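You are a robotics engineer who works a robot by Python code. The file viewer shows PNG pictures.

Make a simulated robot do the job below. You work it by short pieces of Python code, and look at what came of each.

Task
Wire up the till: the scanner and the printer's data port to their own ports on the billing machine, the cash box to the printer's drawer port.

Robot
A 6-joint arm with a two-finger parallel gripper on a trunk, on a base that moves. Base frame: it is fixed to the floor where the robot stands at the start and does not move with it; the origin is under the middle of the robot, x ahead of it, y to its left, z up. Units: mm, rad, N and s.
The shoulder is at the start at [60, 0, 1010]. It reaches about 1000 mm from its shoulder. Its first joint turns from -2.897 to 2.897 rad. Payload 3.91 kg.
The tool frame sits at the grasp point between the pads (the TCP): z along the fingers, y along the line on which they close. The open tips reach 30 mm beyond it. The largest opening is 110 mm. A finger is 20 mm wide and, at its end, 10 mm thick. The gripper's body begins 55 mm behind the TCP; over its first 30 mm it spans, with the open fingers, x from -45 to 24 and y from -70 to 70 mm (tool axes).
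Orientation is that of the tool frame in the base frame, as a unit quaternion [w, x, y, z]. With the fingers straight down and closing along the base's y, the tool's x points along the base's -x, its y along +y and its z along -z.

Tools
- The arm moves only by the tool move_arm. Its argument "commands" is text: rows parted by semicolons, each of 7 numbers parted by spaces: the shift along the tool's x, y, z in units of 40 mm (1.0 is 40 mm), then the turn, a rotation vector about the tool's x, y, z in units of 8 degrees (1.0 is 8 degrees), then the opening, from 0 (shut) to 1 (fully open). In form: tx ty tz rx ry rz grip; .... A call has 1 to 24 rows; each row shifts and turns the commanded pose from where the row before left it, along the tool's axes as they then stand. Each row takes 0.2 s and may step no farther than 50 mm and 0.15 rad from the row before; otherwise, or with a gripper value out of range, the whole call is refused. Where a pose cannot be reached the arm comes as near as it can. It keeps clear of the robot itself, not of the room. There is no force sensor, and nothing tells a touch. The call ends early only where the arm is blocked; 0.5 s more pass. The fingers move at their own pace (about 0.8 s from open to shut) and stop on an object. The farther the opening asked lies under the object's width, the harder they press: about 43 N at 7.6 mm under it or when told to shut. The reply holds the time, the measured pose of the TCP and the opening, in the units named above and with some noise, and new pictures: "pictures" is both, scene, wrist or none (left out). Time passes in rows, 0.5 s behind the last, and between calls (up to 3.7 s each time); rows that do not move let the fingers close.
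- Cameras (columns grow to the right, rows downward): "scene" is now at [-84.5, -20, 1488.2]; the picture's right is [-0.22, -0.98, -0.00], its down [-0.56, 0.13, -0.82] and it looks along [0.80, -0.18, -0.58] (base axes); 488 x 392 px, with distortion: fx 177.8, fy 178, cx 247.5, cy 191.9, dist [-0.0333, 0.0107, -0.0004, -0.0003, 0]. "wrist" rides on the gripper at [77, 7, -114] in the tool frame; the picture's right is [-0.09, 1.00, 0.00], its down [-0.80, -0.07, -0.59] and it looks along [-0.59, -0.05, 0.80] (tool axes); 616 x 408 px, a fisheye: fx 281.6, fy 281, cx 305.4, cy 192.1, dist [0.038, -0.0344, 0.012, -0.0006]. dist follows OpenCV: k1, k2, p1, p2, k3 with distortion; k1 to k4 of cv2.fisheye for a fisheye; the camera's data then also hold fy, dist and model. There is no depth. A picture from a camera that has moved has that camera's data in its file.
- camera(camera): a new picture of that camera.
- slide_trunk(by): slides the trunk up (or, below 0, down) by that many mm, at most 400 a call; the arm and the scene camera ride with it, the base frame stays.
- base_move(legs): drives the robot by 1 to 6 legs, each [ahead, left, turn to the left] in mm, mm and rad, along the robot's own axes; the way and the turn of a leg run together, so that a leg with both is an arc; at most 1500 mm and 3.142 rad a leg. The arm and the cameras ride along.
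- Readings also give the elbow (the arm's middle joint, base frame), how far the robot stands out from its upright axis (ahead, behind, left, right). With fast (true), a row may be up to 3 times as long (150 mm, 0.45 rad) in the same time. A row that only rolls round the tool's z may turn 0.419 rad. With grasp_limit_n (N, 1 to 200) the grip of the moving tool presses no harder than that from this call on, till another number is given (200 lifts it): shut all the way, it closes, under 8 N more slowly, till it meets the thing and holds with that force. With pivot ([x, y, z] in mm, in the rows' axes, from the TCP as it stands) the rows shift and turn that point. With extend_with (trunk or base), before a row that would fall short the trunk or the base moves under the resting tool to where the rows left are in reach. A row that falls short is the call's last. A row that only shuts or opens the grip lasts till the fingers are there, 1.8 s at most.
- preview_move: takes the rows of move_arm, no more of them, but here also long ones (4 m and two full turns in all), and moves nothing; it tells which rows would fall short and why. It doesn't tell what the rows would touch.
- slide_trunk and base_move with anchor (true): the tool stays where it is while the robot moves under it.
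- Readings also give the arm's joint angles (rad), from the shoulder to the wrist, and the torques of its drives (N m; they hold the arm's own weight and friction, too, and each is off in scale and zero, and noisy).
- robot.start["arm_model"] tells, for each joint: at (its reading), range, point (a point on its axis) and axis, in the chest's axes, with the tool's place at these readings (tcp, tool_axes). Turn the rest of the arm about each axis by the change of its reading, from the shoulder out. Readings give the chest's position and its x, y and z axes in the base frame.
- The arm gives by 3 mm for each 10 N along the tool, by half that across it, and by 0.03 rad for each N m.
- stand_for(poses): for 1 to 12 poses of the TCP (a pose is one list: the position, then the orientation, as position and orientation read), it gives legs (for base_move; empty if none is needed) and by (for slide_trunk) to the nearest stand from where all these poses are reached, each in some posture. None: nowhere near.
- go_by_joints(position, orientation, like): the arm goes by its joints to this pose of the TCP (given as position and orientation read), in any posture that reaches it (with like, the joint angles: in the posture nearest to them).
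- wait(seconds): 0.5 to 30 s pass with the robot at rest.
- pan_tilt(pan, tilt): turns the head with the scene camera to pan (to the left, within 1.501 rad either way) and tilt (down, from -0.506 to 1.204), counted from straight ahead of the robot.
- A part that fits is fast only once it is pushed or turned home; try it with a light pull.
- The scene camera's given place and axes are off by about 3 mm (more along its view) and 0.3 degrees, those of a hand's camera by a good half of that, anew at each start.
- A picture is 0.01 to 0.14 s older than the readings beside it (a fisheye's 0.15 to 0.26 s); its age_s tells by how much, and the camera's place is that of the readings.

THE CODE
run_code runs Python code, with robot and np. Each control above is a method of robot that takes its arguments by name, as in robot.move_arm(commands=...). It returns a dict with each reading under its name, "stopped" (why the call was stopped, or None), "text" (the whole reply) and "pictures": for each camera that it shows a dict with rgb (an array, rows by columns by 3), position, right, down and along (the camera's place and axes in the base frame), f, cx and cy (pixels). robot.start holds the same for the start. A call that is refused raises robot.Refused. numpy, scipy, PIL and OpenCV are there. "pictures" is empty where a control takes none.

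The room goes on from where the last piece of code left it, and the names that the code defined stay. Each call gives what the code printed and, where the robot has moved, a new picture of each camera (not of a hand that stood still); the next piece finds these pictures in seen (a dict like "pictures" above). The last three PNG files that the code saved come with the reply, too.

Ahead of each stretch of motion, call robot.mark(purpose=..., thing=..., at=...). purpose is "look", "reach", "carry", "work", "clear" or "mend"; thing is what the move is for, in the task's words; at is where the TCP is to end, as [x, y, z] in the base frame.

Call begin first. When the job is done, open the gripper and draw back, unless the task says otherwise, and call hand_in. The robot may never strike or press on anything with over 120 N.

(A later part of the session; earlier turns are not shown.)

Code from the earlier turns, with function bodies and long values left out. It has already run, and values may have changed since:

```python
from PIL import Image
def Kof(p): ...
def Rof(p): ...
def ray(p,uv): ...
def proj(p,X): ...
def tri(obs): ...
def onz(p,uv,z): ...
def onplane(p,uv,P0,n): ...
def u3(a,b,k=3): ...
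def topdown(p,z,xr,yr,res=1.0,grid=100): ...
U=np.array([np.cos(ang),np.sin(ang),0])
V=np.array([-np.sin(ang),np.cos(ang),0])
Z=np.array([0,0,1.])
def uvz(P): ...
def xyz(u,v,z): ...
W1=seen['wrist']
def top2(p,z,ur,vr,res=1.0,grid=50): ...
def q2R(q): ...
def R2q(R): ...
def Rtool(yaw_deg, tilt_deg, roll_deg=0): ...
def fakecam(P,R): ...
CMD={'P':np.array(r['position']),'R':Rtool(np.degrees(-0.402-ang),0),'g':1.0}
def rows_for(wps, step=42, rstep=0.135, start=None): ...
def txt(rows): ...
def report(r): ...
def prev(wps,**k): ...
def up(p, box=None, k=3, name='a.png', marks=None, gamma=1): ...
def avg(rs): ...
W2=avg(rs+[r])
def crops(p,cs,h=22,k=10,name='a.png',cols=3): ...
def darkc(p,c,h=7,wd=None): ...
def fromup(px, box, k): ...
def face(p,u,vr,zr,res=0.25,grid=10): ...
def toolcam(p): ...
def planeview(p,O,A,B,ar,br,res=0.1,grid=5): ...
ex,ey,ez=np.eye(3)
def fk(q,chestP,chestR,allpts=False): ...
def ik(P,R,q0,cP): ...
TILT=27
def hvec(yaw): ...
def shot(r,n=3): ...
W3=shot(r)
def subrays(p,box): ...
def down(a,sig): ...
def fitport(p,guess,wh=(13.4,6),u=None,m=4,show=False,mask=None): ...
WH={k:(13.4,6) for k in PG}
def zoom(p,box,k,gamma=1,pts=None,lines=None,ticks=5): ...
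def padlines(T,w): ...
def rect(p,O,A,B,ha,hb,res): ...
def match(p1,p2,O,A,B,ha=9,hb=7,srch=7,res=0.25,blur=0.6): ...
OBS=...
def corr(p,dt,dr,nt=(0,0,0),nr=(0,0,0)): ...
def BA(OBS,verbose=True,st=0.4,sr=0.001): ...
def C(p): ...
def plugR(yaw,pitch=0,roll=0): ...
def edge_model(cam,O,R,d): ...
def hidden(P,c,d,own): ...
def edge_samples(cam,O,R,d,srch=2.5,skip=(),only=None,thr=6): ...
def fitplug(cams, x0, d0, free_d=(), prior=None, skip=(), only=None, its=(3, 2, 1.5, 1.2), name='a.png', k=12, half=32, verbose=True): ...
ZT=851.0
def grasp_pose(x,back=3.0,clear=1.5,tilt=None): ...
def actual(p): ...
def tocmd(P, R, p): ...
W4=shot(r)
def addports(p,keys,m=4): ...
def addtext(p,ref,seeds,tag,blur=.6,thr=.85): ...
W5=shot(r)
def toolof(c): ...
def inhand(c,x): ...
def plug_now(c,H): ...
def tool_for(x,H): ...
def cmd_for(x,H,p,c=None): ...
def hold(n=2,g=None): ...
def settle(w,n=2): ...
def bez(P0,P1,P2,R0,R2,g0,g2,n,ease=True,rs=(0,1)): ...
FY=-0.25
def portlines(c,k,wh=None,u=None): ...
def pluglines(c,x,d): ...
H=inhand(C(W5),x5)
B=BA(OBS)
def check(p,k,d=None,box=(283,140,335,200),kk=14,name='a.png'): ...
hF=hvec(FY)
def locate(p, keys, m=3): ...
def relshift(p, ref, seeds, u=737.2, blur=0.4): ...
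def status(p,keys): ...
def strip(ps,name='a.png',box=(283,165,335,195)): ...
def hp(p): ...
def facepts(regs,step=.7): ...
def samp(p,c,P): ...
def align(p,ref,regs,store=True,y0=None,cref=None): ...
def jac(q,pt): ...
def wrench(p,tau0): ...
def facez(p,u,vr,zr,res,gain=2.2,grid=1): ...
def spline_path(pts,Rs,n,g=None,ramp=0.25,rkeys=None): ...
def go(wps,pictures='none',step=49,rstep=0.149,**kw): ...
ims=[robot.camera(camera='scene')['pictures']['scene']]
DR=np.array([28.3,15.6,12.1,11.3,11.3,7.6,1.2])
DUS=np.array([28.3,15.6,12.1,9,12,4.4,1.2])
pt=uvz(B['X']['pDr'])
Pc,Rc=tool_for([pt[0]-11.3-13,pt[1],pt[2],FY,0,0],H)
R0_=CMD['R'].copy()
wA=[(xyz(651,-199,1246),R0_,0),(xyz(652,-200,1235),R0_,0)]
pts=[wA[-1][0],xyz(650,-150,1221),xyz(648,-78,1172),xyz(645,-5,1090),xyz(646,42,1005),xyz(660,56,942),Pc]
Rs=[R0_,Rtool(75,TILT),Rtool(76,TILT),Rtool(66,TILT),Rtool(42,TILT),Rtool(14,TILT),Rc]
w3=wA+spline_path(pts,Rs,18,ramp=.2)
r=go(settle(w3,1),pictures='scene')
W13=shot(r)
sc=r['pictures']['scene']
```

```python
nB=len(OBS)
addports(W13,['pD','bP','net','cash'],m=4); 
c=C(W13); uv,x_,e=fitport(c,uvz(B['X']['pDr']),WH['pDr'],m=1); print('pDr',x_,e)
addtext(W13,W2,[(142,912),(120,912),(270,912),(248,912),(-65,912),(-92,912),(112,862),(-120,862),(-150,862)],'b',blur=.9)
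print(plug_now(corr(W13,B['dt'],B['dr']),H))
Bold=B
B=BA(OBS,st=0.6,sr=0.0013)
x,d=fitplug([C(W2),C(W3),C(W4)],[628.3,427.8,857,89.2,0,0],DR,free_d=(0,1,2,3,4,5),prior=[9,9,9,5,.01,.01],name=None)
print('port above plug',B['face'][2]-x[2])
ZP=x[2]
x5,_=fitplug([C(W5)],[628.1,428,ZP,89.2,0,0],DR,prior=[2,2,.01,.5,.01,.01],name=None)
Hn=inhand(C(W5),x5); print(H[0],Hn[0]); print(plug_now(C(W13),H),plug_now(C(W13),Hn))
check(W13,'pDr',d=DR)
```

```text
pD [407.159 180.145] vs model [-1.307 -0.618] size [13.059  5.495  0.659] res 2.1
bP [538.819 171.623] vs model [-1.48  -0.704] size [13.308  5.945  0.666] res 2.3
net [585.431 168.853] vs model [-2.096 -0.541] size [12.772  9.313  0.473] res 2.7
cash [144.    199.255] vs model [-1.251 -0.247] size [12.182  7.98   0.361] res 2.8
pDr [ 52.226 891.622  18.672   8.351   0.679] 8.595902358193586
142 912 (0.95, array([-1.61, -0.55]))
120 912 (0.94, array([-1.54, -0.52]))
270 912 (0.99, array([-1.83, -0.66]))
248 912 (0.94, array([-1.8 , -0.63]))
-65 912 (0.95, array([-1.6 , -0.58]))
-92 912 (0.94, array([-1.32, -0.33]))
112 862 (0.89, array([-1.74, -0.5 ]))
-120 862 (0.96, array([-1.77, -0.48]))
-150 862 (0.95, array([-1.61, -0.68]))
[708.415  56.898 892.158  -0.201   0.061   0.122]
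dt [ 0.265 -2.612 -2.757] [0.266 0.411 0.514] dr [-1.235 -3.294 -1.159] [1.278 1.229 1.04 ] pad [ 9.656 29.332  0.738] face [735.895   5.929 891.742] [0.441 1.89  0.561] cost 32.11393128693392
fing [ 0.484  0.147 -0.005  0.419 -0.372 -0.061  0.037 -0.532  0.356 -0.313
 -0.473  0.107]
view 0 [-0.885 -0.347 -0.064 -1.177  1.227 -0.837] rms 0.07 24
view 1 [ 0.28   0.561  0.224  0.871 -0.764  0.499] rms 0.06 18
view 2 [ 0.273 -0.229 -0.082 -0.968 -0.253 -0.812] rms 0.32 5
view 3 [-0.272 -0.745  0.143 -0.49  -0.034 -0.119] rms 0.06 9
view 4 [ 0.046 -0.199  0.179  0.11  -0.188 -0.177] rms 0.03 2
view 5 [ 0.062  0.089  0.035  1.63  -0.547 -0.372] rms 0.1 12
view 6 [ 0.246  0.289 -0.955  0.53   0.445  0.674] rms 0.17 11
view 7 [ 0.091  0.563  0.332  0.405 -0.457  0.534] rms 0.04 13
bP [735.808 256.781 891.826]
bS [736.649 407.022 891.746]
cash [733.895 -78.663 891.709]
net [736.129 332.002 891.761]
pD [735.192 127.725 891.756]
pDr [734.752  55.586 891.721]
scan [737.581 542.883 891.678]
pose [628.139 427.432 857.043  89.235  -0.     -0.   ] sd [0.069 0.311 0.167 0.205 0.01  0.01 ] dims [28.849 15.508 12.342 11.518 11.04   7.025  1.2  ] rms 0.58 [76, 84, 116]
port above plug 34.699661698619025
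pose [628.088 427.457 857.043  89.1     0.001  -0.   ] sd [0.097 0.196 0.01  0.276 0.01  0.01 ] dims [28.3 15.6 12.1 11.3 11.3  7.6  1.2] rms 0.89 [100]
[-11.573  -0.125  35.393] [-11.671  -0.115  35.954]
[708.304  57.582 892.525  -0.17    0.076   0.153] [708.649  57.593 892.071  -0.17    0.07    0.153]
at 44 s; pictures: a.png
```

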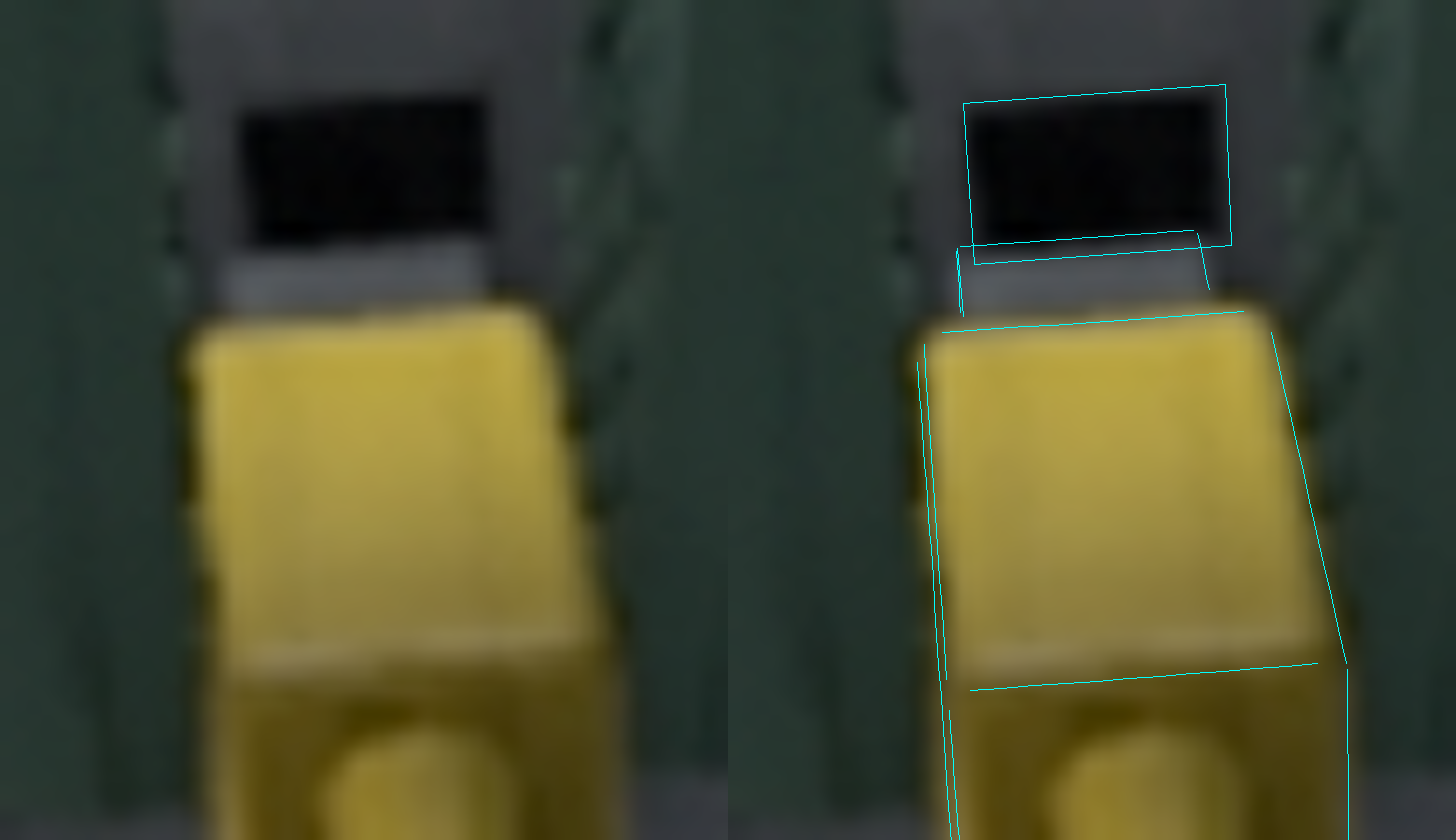

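```python
H=Hn
robot.mark(purpose="work",thing="yellow lead's plug into the printer's drawer port",at=[float(a) for a in CMD['P']+26*U])
P0=CMD['P'].copy()
r=go(settle([(P0+6*hF-1.9*V-0.3*Z,CMD['R'],0,6),(P0+12.6*hF-1.9*V-0.3*Z,CMD['R'],0,4)],1)); W14=shot(r,2)
REG_PR=[(108,148,905,920),(119,137,886,898),(98,130,856,868),(235,282,905,920),(248,266,886,898),(-102,-55,905,920),(-88,-69,884,900),(-175,-95,856,868)]
locate(W14,['pD','bP','cash'],m=5); print(align(W14,W13,REG_PR)); print(plug_now(C(W14),H),uvz(B['X']['pDr'])); check(W14,'pDr',d=DR)
```

```text
t 45.0 stopped None uvz [696.277  55.914 917.9  ] err uvz [-0.243  1.414  0.104] rot err deg(uvz) [ 0.141 -0.163 -0.038] w 14.8
 q [-0.117, 0.663, 0.0, 1.679, -0.173, 0.33, 0.279] tau [-0.46, -17.69, -0.25, -5.67, -0.83, -0.58, 0.02] chest [99.2, 26.2, 1009.9]
(array([-1.104, -1.211, -0.531,  0.353, -1.376, -0.38 ]), np.float64(0.21744272031836082))
[721.849  55.336 891.323  -0.174   0.035   0.146] [734.752  55.586 891.721]
at 45 s; pictures: scene, wrist, a.png
```

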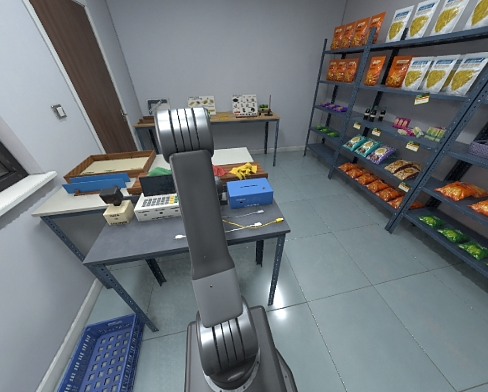

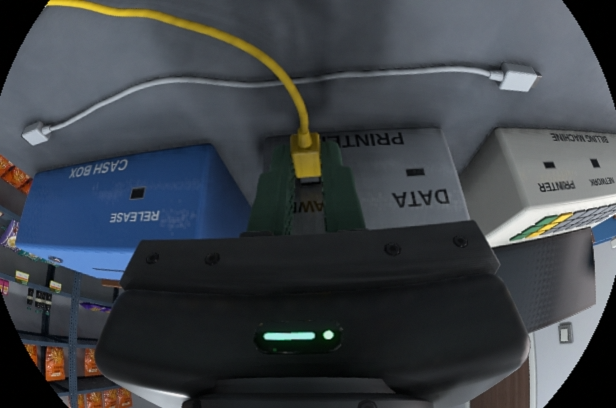

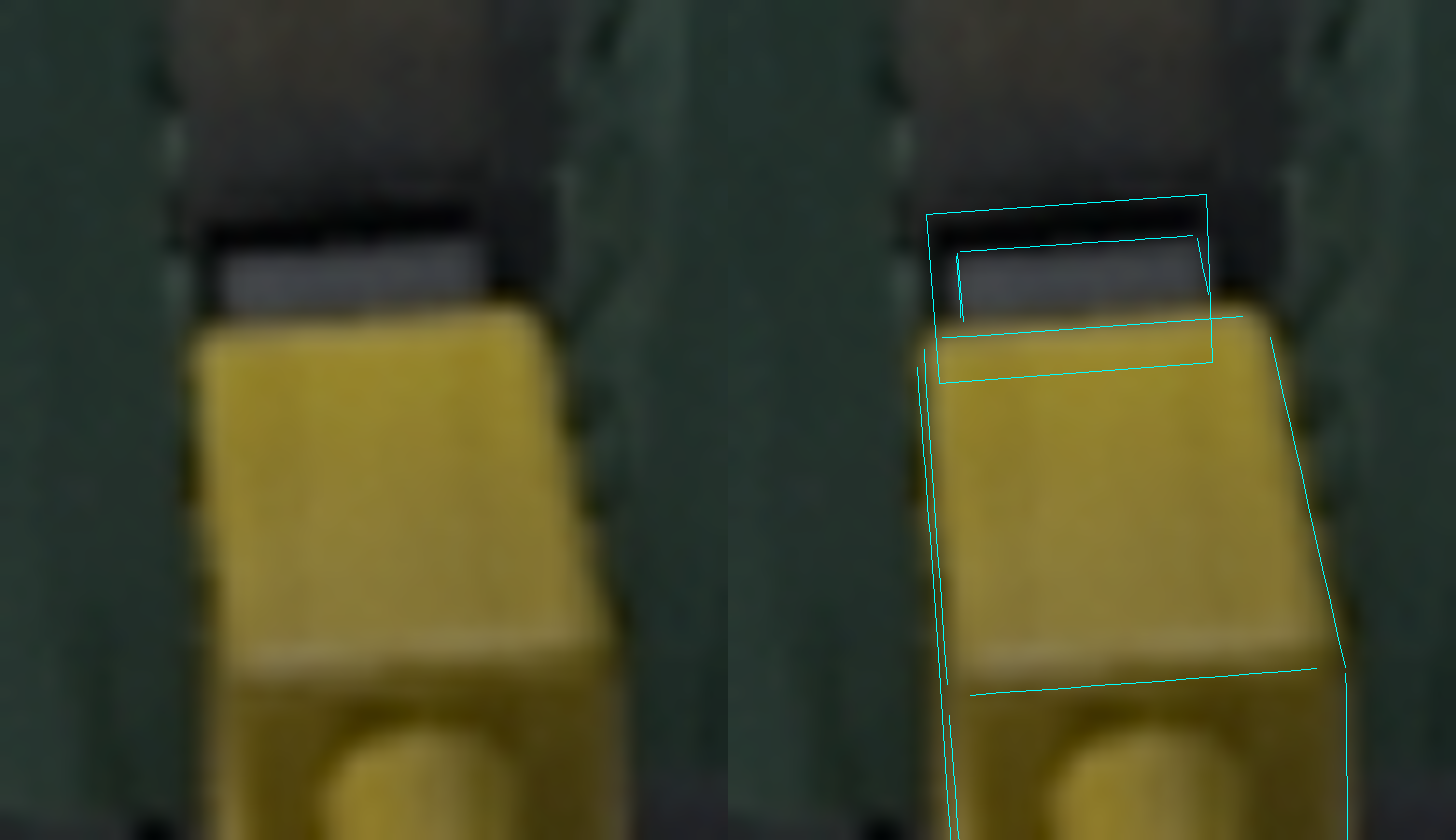

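```python
tau0=np.array(W14['tau'])
P0=CMD['P'].copy()
r=go([(P0+1.5*hF+0.4*V+0.3*Z,CMD['R'],0),(P0+7*hF+0.4*V+0.3*Z,CMD['R'],0,3)]); W15=shot(r,2)
def st2(p,ref,regs,keys,k,d):
    locate(p,keys,m=5); y,e=align(p,ref,regs); print('plug',plug_now(C(p),H),'port',uvz(B['X'][k]),'fit',round(e,2)); wrench(p,tau0); check(p,k,d=d)
st2(W15,W14,REG_PR,['pD','bP','cash'],'pDr',DR)
```

```text
t 46.0 stopped None uvz [701.595  56.453 918.   ] err uvz [-1.925  1.583 -0.096] rot err deg(uvz) [ 0.17  -0.016  0.224] w 14.8
 q [-0.115, 0.672, 0.0, 1.656, -0.159, 0.344, 0.262] tau [0.72, -17.78, -0.2, -6.06, -0.93, -0.97, 0.01] chest [98.9, 26.5, 1009.9]
plug [726.436  55.391 892.175  -0.117   0.006   0.149] port [734.752  55.586 891.721] fit 0.21
push F uvz [ 0.672 -2.286 -0.685] M about tip [ 0.232 -0.425  0.187] | force-only at tip [ 1.325 -1.943 -0.088] resid [ 0.023 -0.014  0.103  0.06  -0.256 -0.053]
at 46 s; pictures: scene, wrist, a.png
```

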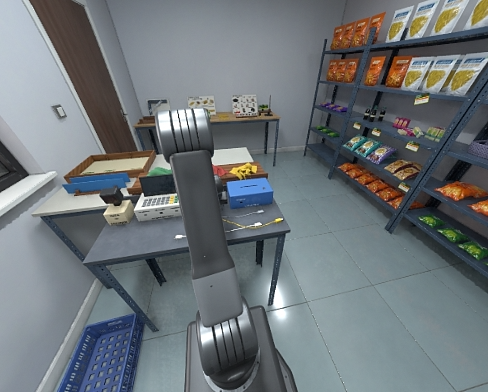

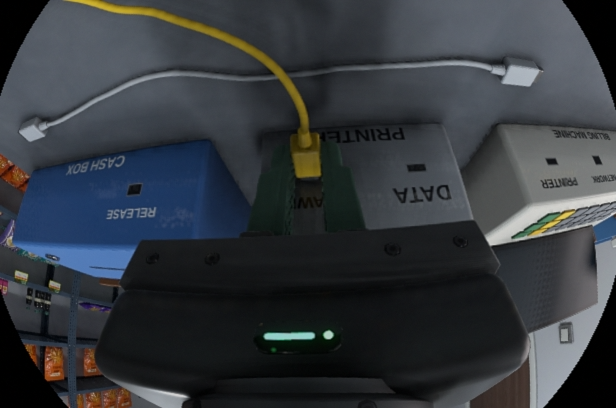

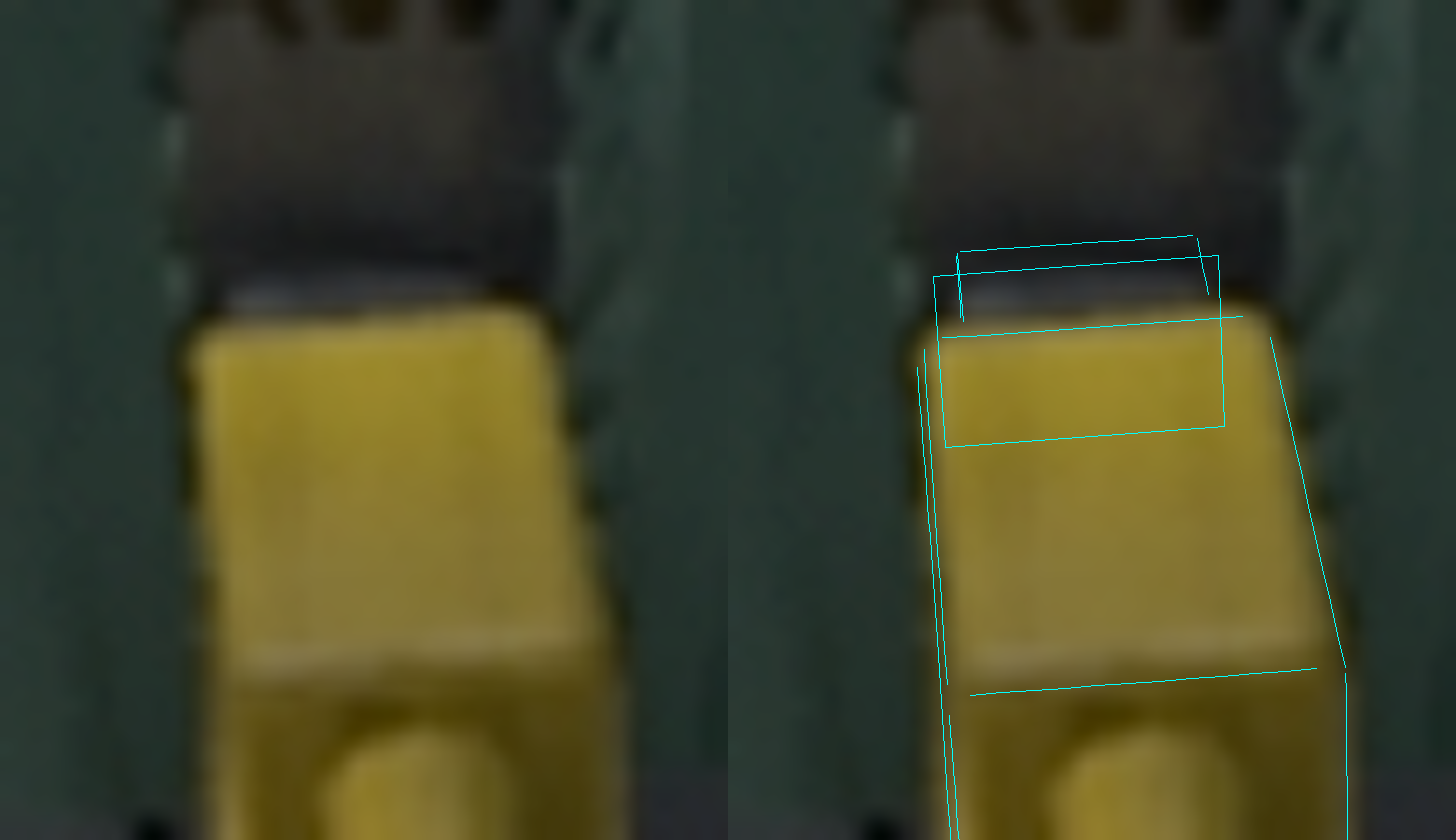

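```python
P0=CMD['P'].copy()
r=go([(P0+12.5*hF-0.5*Z,CMD['R'],0,3.2)]); W16=shot(r,2)
REG_PR2=[(108,148,905,920),(119,137,886,898),(235,282,905,920),(248,266,886,898),(-102,-55,905,920),(-88,-69,884,900),(-175,-95,856,868)]
st2(W16,W15,REG_PR2,['pD','bP','cash'],'pDr',DR)
```

```text
t 46.9 stopped None uvz [709.316  56.716 917.9  ] err uvz [-6.704  1.901  0.304] rot err deg(uvz) [0.058 0.671 0.105] w 14.8
 q [-0.115, 0.688, 0.0, 1.62, -0.147, 0.377, 0.248] tau [0.87, -18.33, -0.25, -10.6, -1.55, -2.98, -0.04] chest [98.5, 25.8, 1010.3]
plug [733.549  55.408 892.226  -0.176  -0.442   0.149] port [734.752  55.586 891.721] fit 0.21
push F uvz [11.005 -2.769 -1.874] M about tip [ 0.293 -0.473  0.28 ] | force-only at tip [11.755 -2.276 -1.225] resid [ 0.025 -0.018  0.122  0.042 -0.288 -0.109]
at 47 s; pictures: scene, wrist, a.png
```

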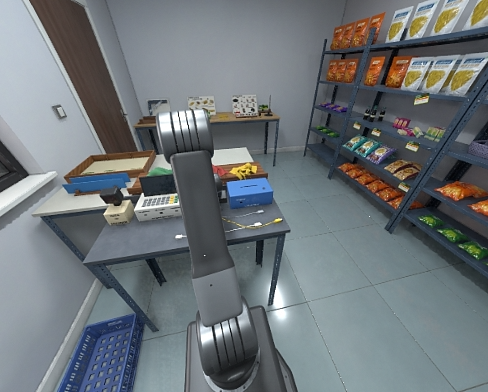

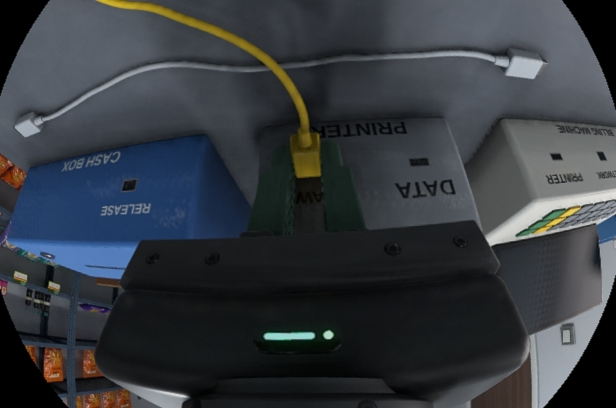

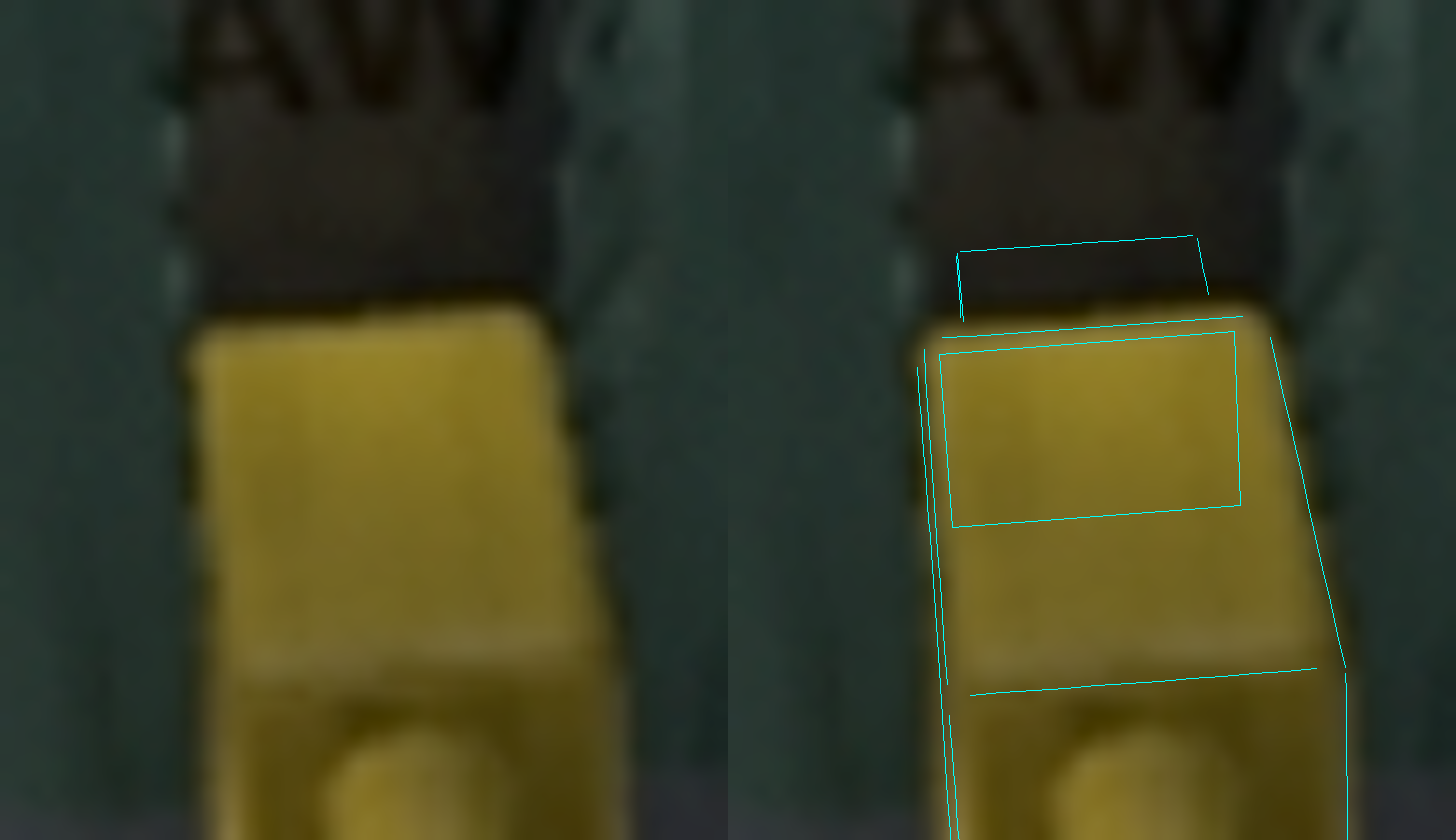

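```python
P0=CMD['P'].copy()
r=go([(P0+4*hF,CMD['R'],0,2)]); W17=shot(r,2)
st2(W17,W16,REG_PR2,['pD','bP','cash'],'pDr',DR)
```

```text
t 47.6 stopped None uvz [709.631  56.742 918.2  ] err uvz [-10.389   1.944   0.604] rot err deg(uvz) [-0.036  1.134  0.105] w 14.8
 q [-0.113, 0.691, 0.0, 1.607, -0.134, 0.394, 0.236] tau [1.8, -19.06, -0.11, -14.4, -2.23, -4.68, -0.01] chest [96.3, 27.2, 1010.1]
plug [735.17   55.39  892.29   -0.157  -1.118   0.069] port [734.752  55.586 891.721] fit 0.18
push F uvz [19.261 -4.154 -2.542] M about tip [ 0.003 -0.688  0.134] | force-only at tip [20.311 -3.919 -1.658] resid [ 0.017 -0.021  0.159 -0.045 -0.344 -0.114]
at 48 s; pictures: scene, wrist, a.png
```

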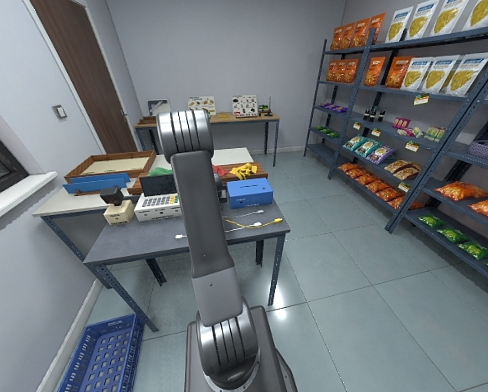

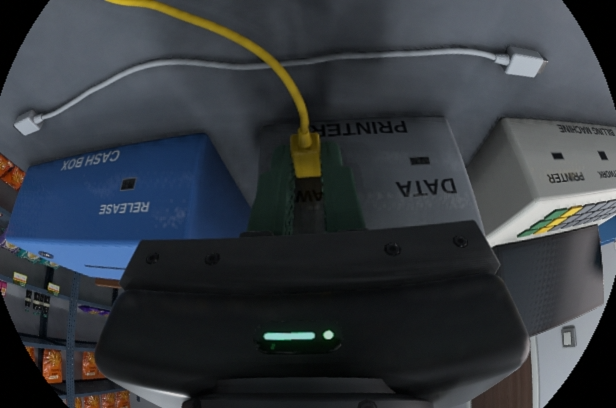

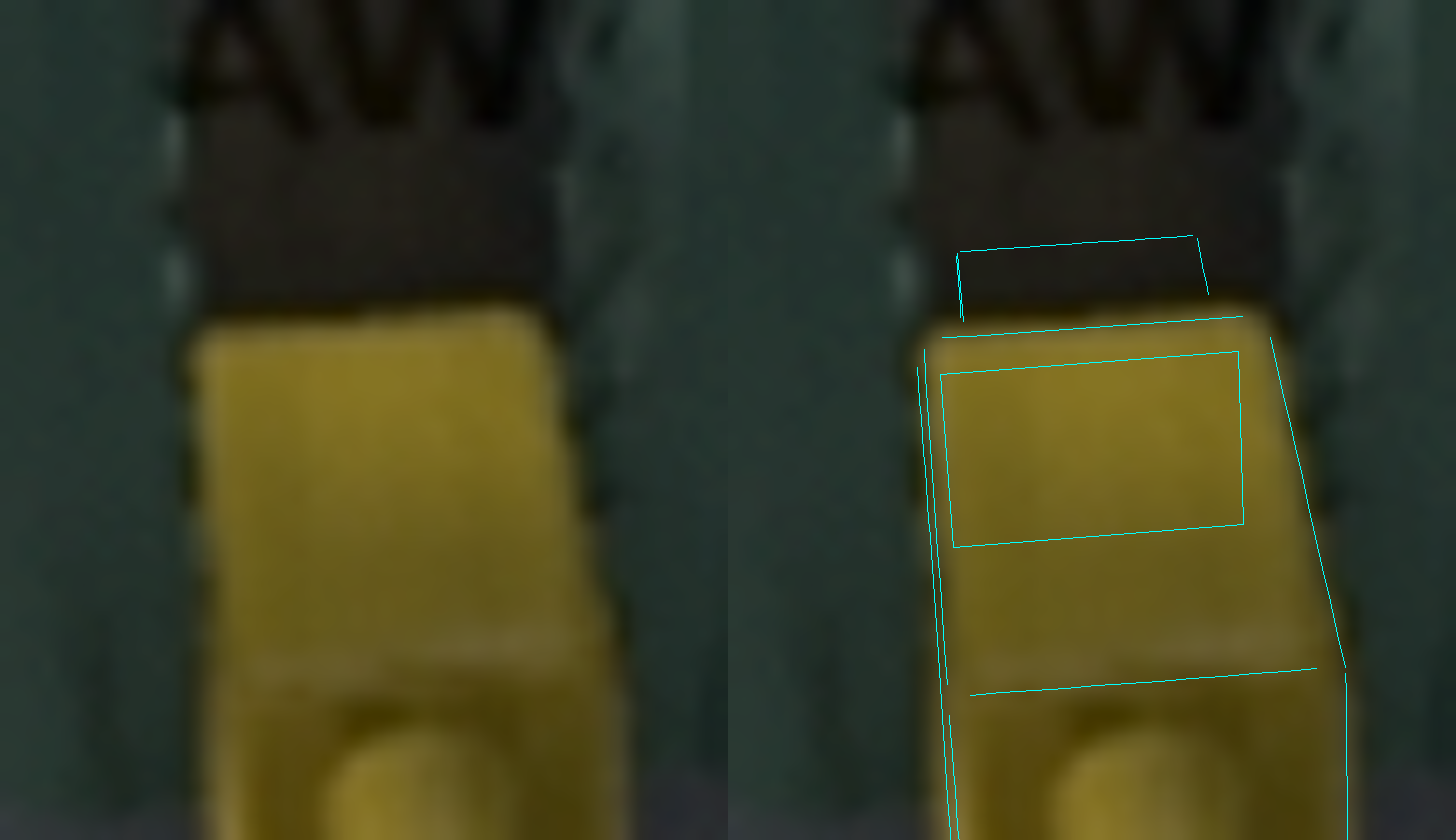

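```python
P0=CMD['P'].copy()
r=go([(P0-12.2*hF,CMD['R'],0,4.5)]); W18=shot(r,2)
st2(W18,W17,REG_PR2,['pD','bP','cash'],'pDr',DR)
```

```text
t 48.5 stopped None uvz [708.87   56.742 917.4  ] err uvz [ 1.049  1.891 -0.196] rot err deg(uvz) [ 0.028 -0.3    0.05 ] w 14.8
 q [-0.115, 0.681, 0.0, 1.641, -0.166, 0.346, 0.267] tau [-0.25, -18.15, -0.12, -3.32, -0.5, 0.46, -0.02] chest [99.8, 25.6, 1009.5]
plug [735.165  55.4   892.171  -0.161  -0.079   0.048] port [734.752  55.586 891.721] fit 0.21
push F uvz [-6.295 -0.692  2.139] M about tip [0.367 0.125 0.254] | force-only at tip [-6.431 -0.257  2.019] resid [ 0.008 -0.002 -0.004  0.069 -0.01  -0.047]
at 49 s; pictures: scene, wrist, a.png
```

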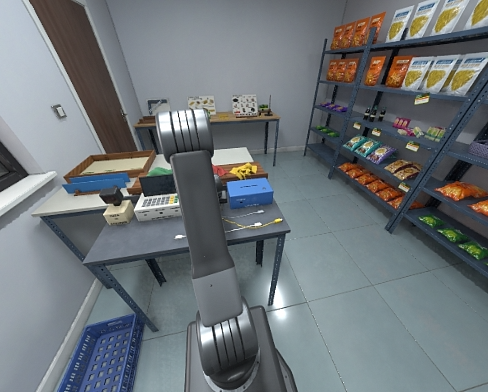

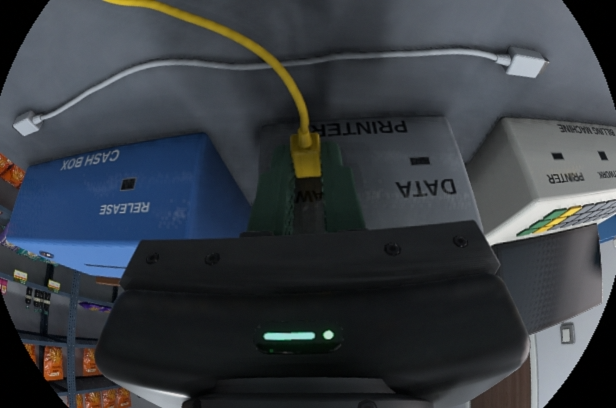

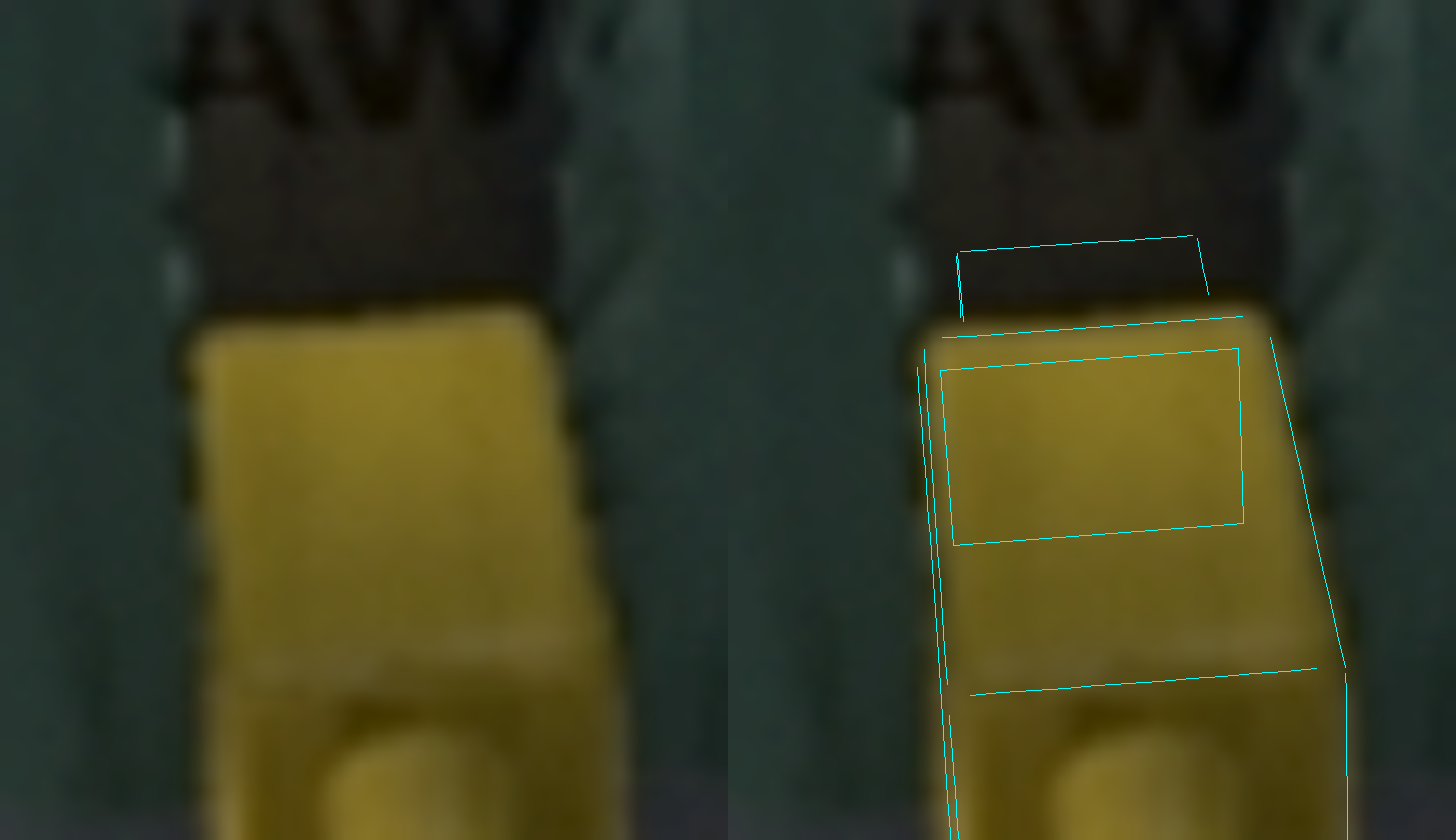

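```python
T=corr(toolcam(W1),B['dt'],B['dr']); 
for nm,px in [('rail bottom L',(137.5,239.5)),('rail bottom R',(473,220))]:
    print(nm,onplane(T,px,-55*ez,ez))
for nm,px in [('housing L',(95,357)),('housing R',(529,345))]:
    print(nm,onplane(T,px,24*ex,ex),onplane(T,px,20*ex,ex))
BODY=[f'B{a}{b}{c}' for a in 'xyz' for b in '01' for c in '01']
xg,dg=fitplug([C(W2),C(W13),C(W18)],[675,215,857,90,0,0],DUS,free_d=(0,1,2,3,4,5),prior=[9,9,9,5,.01,.01],k=10,half=38)
sc=seen['scene']; top2(sc,857,(500,780),(-320,320),0.4,50).save('b.png')
```

```text
rail bottom L [ 21.89  -57.271 -55.   ]
rail bottom R [ 21.585  55.484 -55.   ]
housing L [ 24.    -50.673 -99.625] [ 20.    -54.698 -98.605]
housing R [ 24.     51.574 -99.715] [ 20.     54.698 -98.702]
pose [677.37  213.823 855.731  89.317   0.     -0.   ] sd [0.201 0.222 0.185 0.473 0.01  0.01 ] dims [27.526 17.183  8.902  8.492 10.363  0.143  1.2  ] rms 0.62 [68, 90, 96]
at 49 s; pictures: a.png, b.png
```

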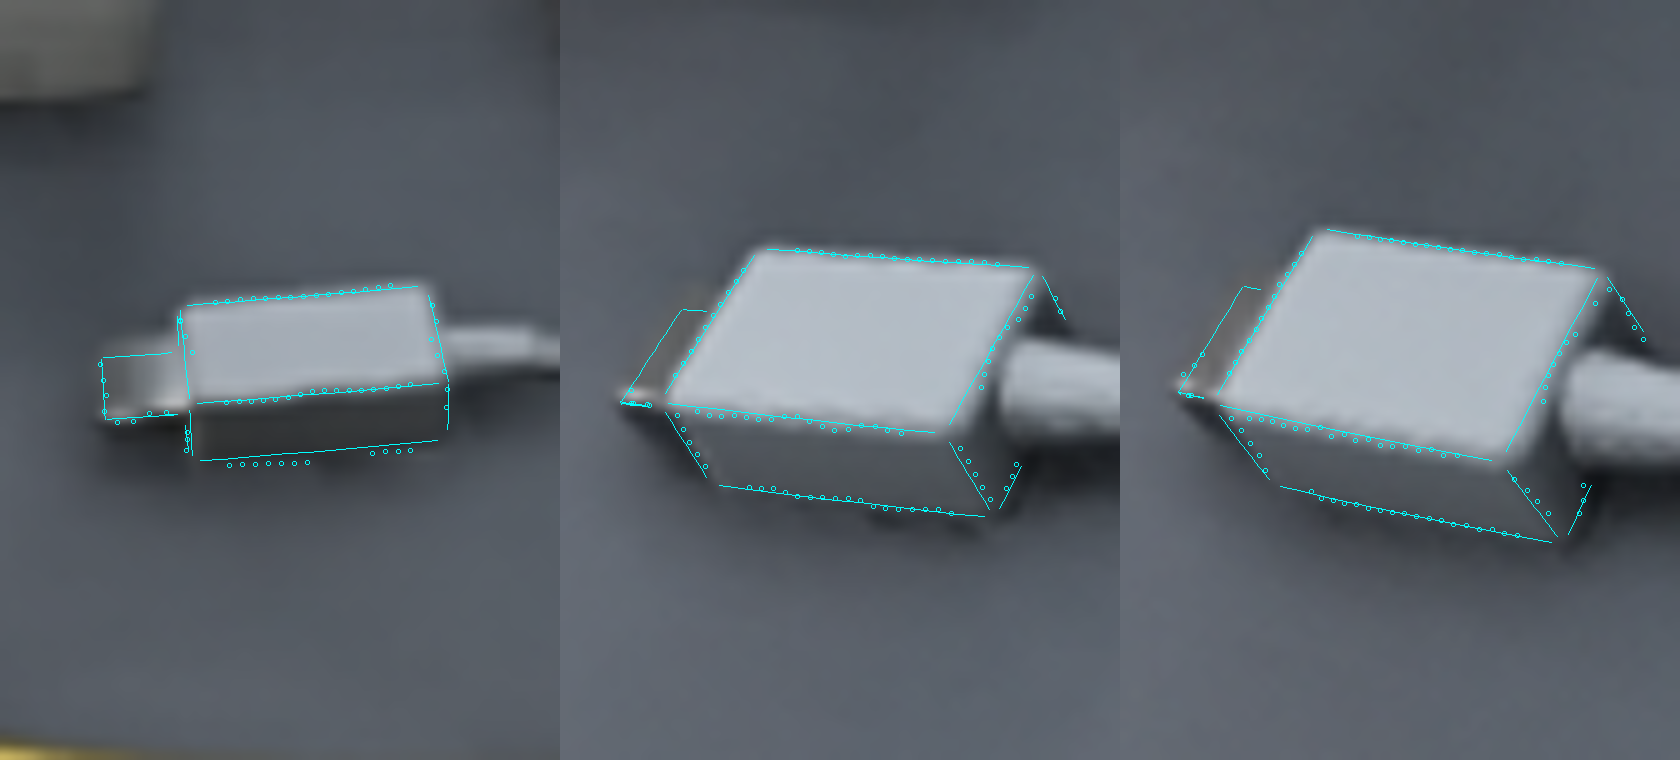

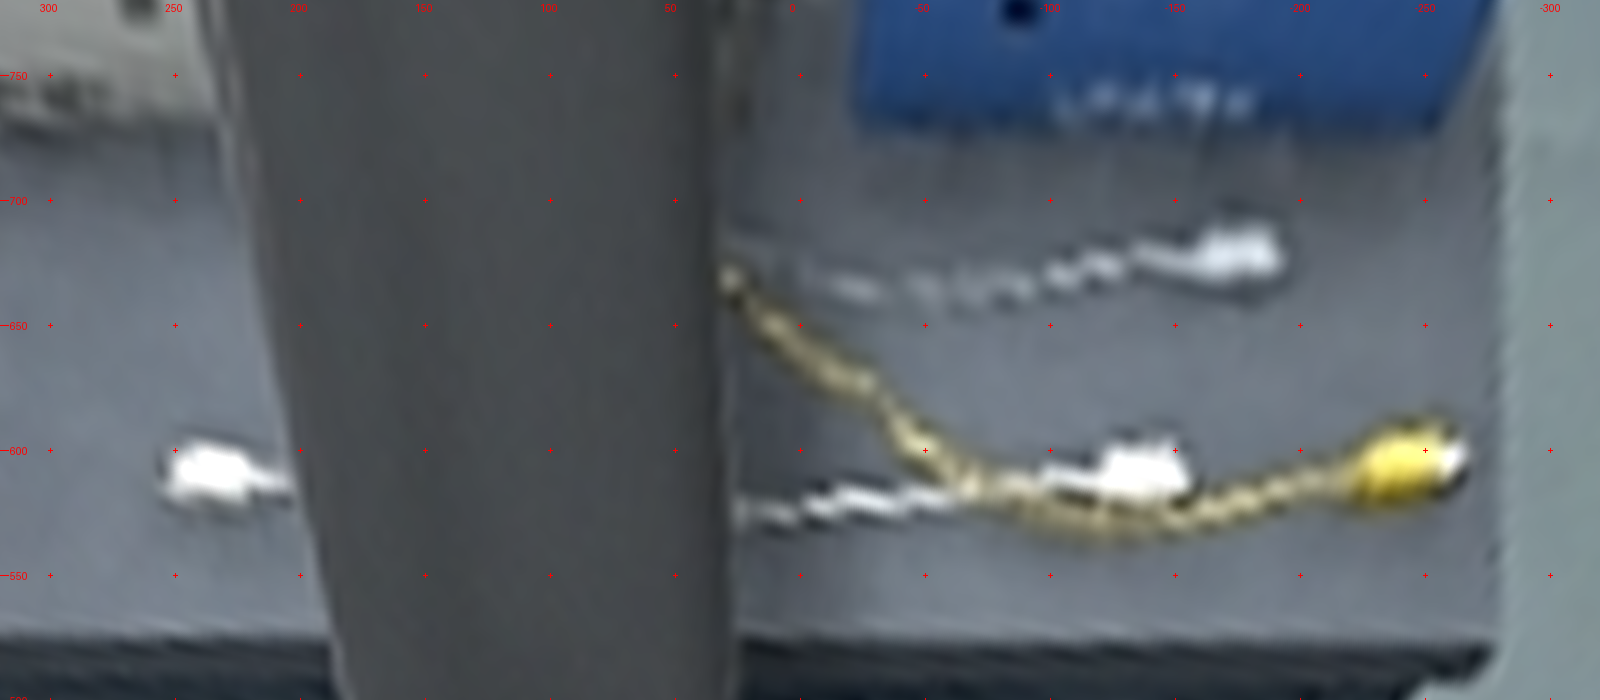

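```python
def hand_cloud(w):
    P=[]
    def box(lo,hi,n=5):
        g=np.stack(np.meshgrid(*[np.linspace(a,b,n) for a,b in zip(lo,hi)]),-1).reshape(-1,3); P.append(g)
    for sg in(1,-1):
        box([-10,sg*w/2,5],[10,sg*(w/2+10),30],3); box([-10,sg*w/2,-55],[10,sg*(w/2+16),5],4)
    box([-23,-57,-105],[23,57,-55],9); box([-45,-20,-105],[-23,20,-55],4); box([-45,-45,-260],[45,45,-105],5)
    box([60,-18,-150],[108,31,-100],4)
    return np.vstack(P)
DEV={'scanner':([737,496,851],[850,589,928]),'scanhead':([760,510,928],[850,575,1060]),'bill':([735.5,211,851],[900,451,932]),'screen':([815,230,930],[860,430,1060]),'printer':([734.5,23,851],[880,164,947]),'lid':([770,35,947],[880,150,975]),'cash':([733,-260,851],[900,-18,938])}
PLUGGED=[]
def clearance(wps,table=False):
    best={}
    for w in wps:
        Q=uvz(w[0]+hand_cloud(max(17,w[2]*110))@w[1].T)
        obs=dict(DEV)
        for k in PLUGGED: g=uvz(B['X'][k]); obs['plug_'+k]=([g[0]-45,g[1]-9,g[2]-6.5],[g[0],g[1]+9,g[2]+6.5])
        for k,(lo,hi) in obs.items():
            d=np.linalg.norm(np.maximum(0,np.maximum(np.array(lo)-Q,Q-np.array(hi))),axis=1).min(); best[k]=min(best.get(k,1e9),d)
        best['table']=min(best.get('table',1e9),Q[:,2].min()-ZT)
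    return {k:round(float(v),1) for k,v in best.items() if v<30}
PLUGGED.append('pDr')
DUS=np.array([27.5,17.1,9,9,12,4.4,1.2])
def grasp2(x,yaw=None,back=3.0,clear=1.0):
    # pads' contact centred on the plug's axis 13 mm behind its shoulder
    yaw=x[3] if yaw is None else yaw; th=np.radians(TILT); h=hvec(yaw)
    mid=xyz(x[0],x[1],0)-13*hvec(x[3])
    return mid+h*(13-(30*np.sin(th)+10*np.cos(th)+back))+Z*(ZT+clear+30*np.cos(th)+10*np.sin(th)),Rtool(yaw,TILT)
for yaw in (89,82,77): 
    Pg,Rg=grasp2(xg,yaw); print(yaw,uvz(Pg),clearance([(Pg,Rg,.31)]))
Pg,Rg=grasp2(xg,77); Ppre=Pg+24*Z-8*hvec(77)
P0=CMD['P']+1.5*hF; R0_=CMD['R'].copy()
wa=[(P0,R0_,0.31)]
pts=[P0,P0+xyz(-9,0,20),xyz(680,85,955),xyz(668,140,945),Ppre]; Rs=[R0_,R0_,Rtool(22,TILT),Rtool(58,TILT),Rg]
wb=spline_path(pts,Rs,14,g=(.31,.31),ramp=.2)
print(clearance(wb[3:]), len(rows_for(wa+wa+wb,49,.149)[0]))
```

```text
89 [676.996 188.296 883.27 ] {'bill': 28.0, 'printer': 0.9, 'plug_pDr': 25.1, 'table': 1.0}
82 [675.471 188.416 883.27 ] {'printer': 5.0, 'plug_pDr': 29.9, 'table': 1.0}
77 [674.396 188.615 883.27 ] {'printer': 7.2, 'table': 1.0}
{'printer': 14.7, 'plug_pDr': 20.1, 'table': 25.0} 20
at 49 s; pictures: none, as the robot has not moved
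```

```python
robot.mark(purpose="clear",thing="yellow lead's plug in the printer's drawer port",at=[float(a) for a in P0])
r=go([(P0,R0_,0.0),(P0,R0_,0.31)]); 
robot.mark(purpose="reach",thing="grey data lead's plug for the scanner",at=[float(a) for a in Pg])
r=go(settle(wb,1)); W19=shot(r); up(W19)
```

```text
t 49.4 stopped None uvz [707.78   56.492 919.2  ] err uvz [-1.54   1.648  1.604] rot err deg(uvz) [0.201 0.104 0.   ] w 33.8
 q [-0.113, 0.682, 0.0, 1.634, -0.15, 0.358, 0.251] tau [-0.14, -18.27, -0.21, -5.63, -0.8, -0.38, 0.02] chest [99.2, 27.2, 1009.8]
t 53.4 stopped None uvz [671.024 182.611 908.3  ] err uvz [-1.572  1.791  1.03 ] rot err deg(uvz) [0.013 0.042 0.026] w 33.8
 q [-0.157, 0.744, 0.0, 1.408, 0.572, 0.883, -1.525] tau [-0.09, -20.67, -0.42, -5.52, -0.22, -0.09, 0.02] chest [99.5, 27.3, 1009.8]
at 53 s; pictures: scene, wrist, a.png
```

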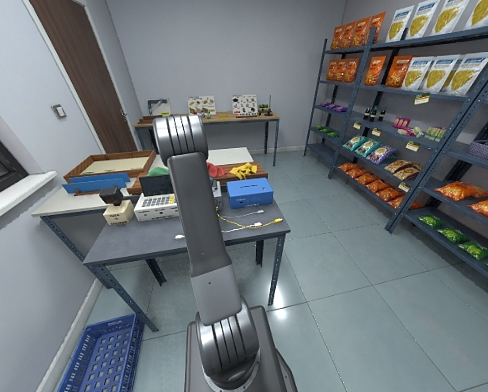

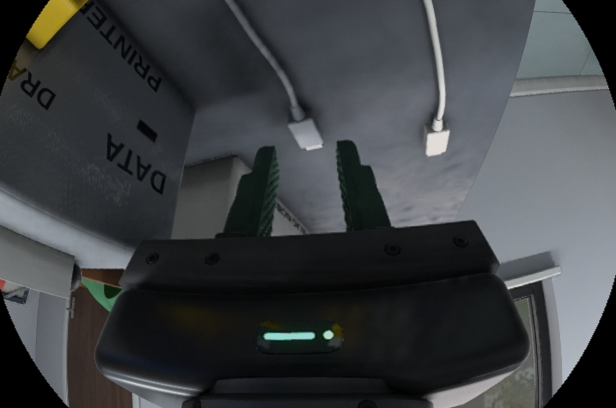

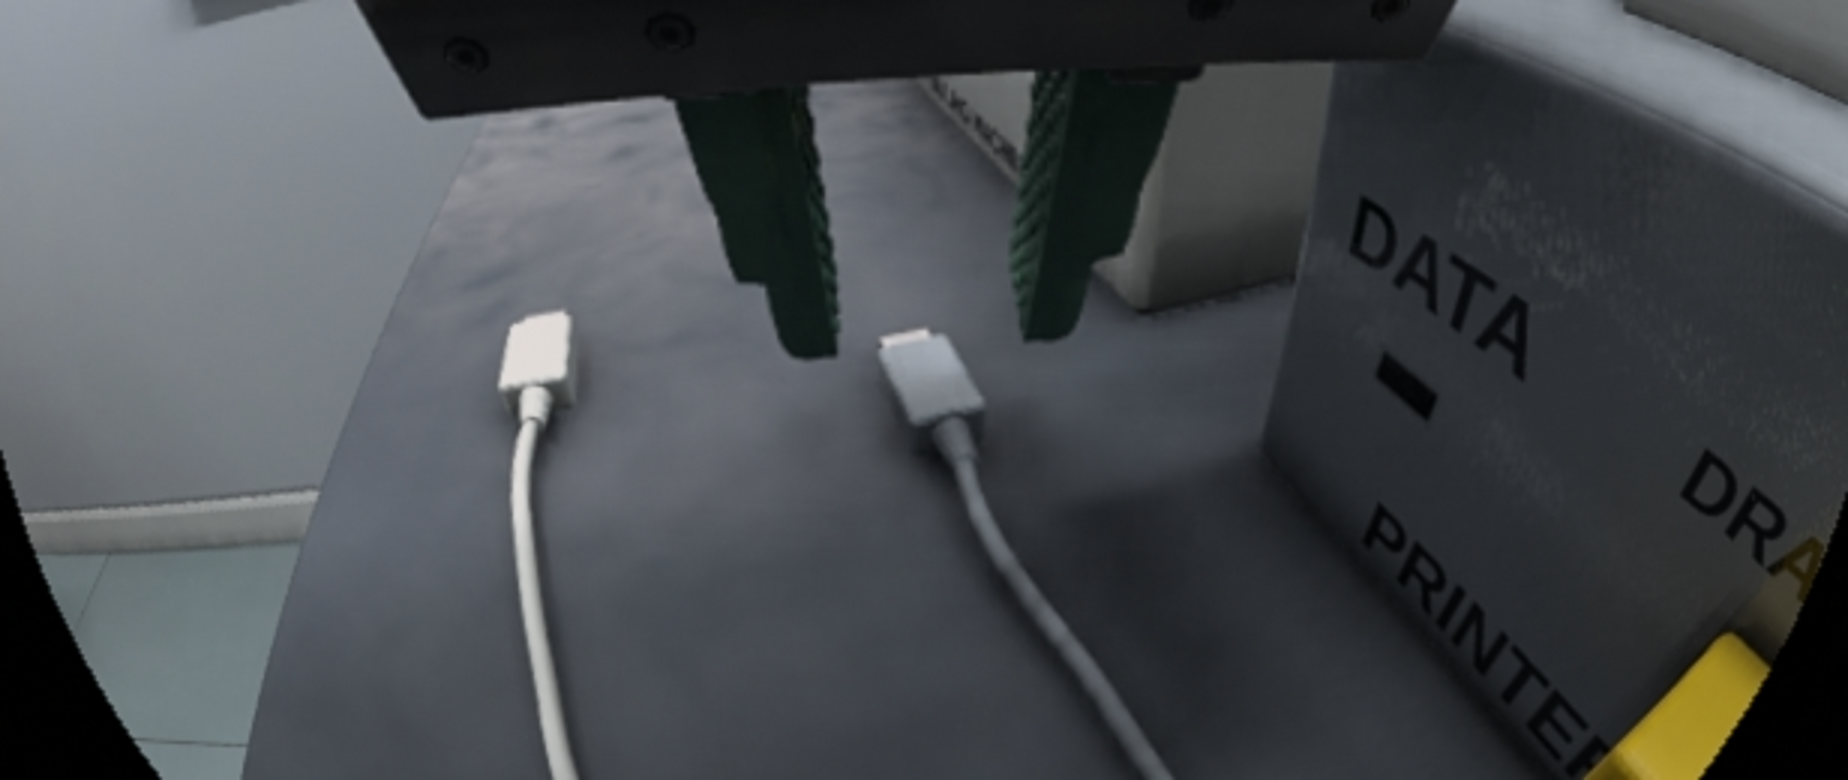

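```python
locate(W19,['pD'],m=5); print(align(W19,W13,[(108,148,905,920),(119,137,886,898),(98,126,856,868)]))
xg,dg=fitplug([C(W2),C(W13),C(W18),C(W19)],xg,DUS,free_d=(0,1,2,3,4),prior=[9,9,9,5,.01,.01],k=9,half=34)
xg1,_=fitplug([C(W19)],xg,dg,prior=[3,3,.01,3,.01,.01],name=None)
xw,dw=fitplug([C(W2),C(W19)],[589,253,855.7,90,0,0],DUS,free_d=(0,1,2,3,4),prior=[9,9,9,5,.01,.01],k=12,half=34,name='b.png')
print(uvz(toolof(C(W19))[0]),uvz(CMD['P']))
```

```text
(array([-1.241, -2.572,  0.03 , -1.583, -0.81 , -0.878]), np.float64(0.32339786652188635))
pose [677.021 213.311 855.961  89.611   0.     -0.001] sd [0.131 0.198 0.141 0.356 0.01  0.01 ] dims [27.349 16.938  9.072  5.842 11.532  4.4    1.2  ] rms 0.64 [68, 90, 92, 89]
pose [677.03  213.081 855.961  89.221   0.001  -0.001] sd [0.142 0.135 0.01  0.534 0.01  0.01 ] dims [27.349 16.938  9.072  5.842 11.532  4.4    1.2  ] rms 0.54 [90]
pose [588.698 252.899 855.261  90.726   0.      0.   ] sd [0.124 0.15  0.125 0.439 0.01  0.01 ] dims [28.258 16.659 10.399  8.52  12.089  4.4    1.2  ] rms 0.65 [93, 80]
[672.389 180.285 908.574] [672.596 180.82  907.27 ]
at 53 s; pictures: a.png, b.png
```

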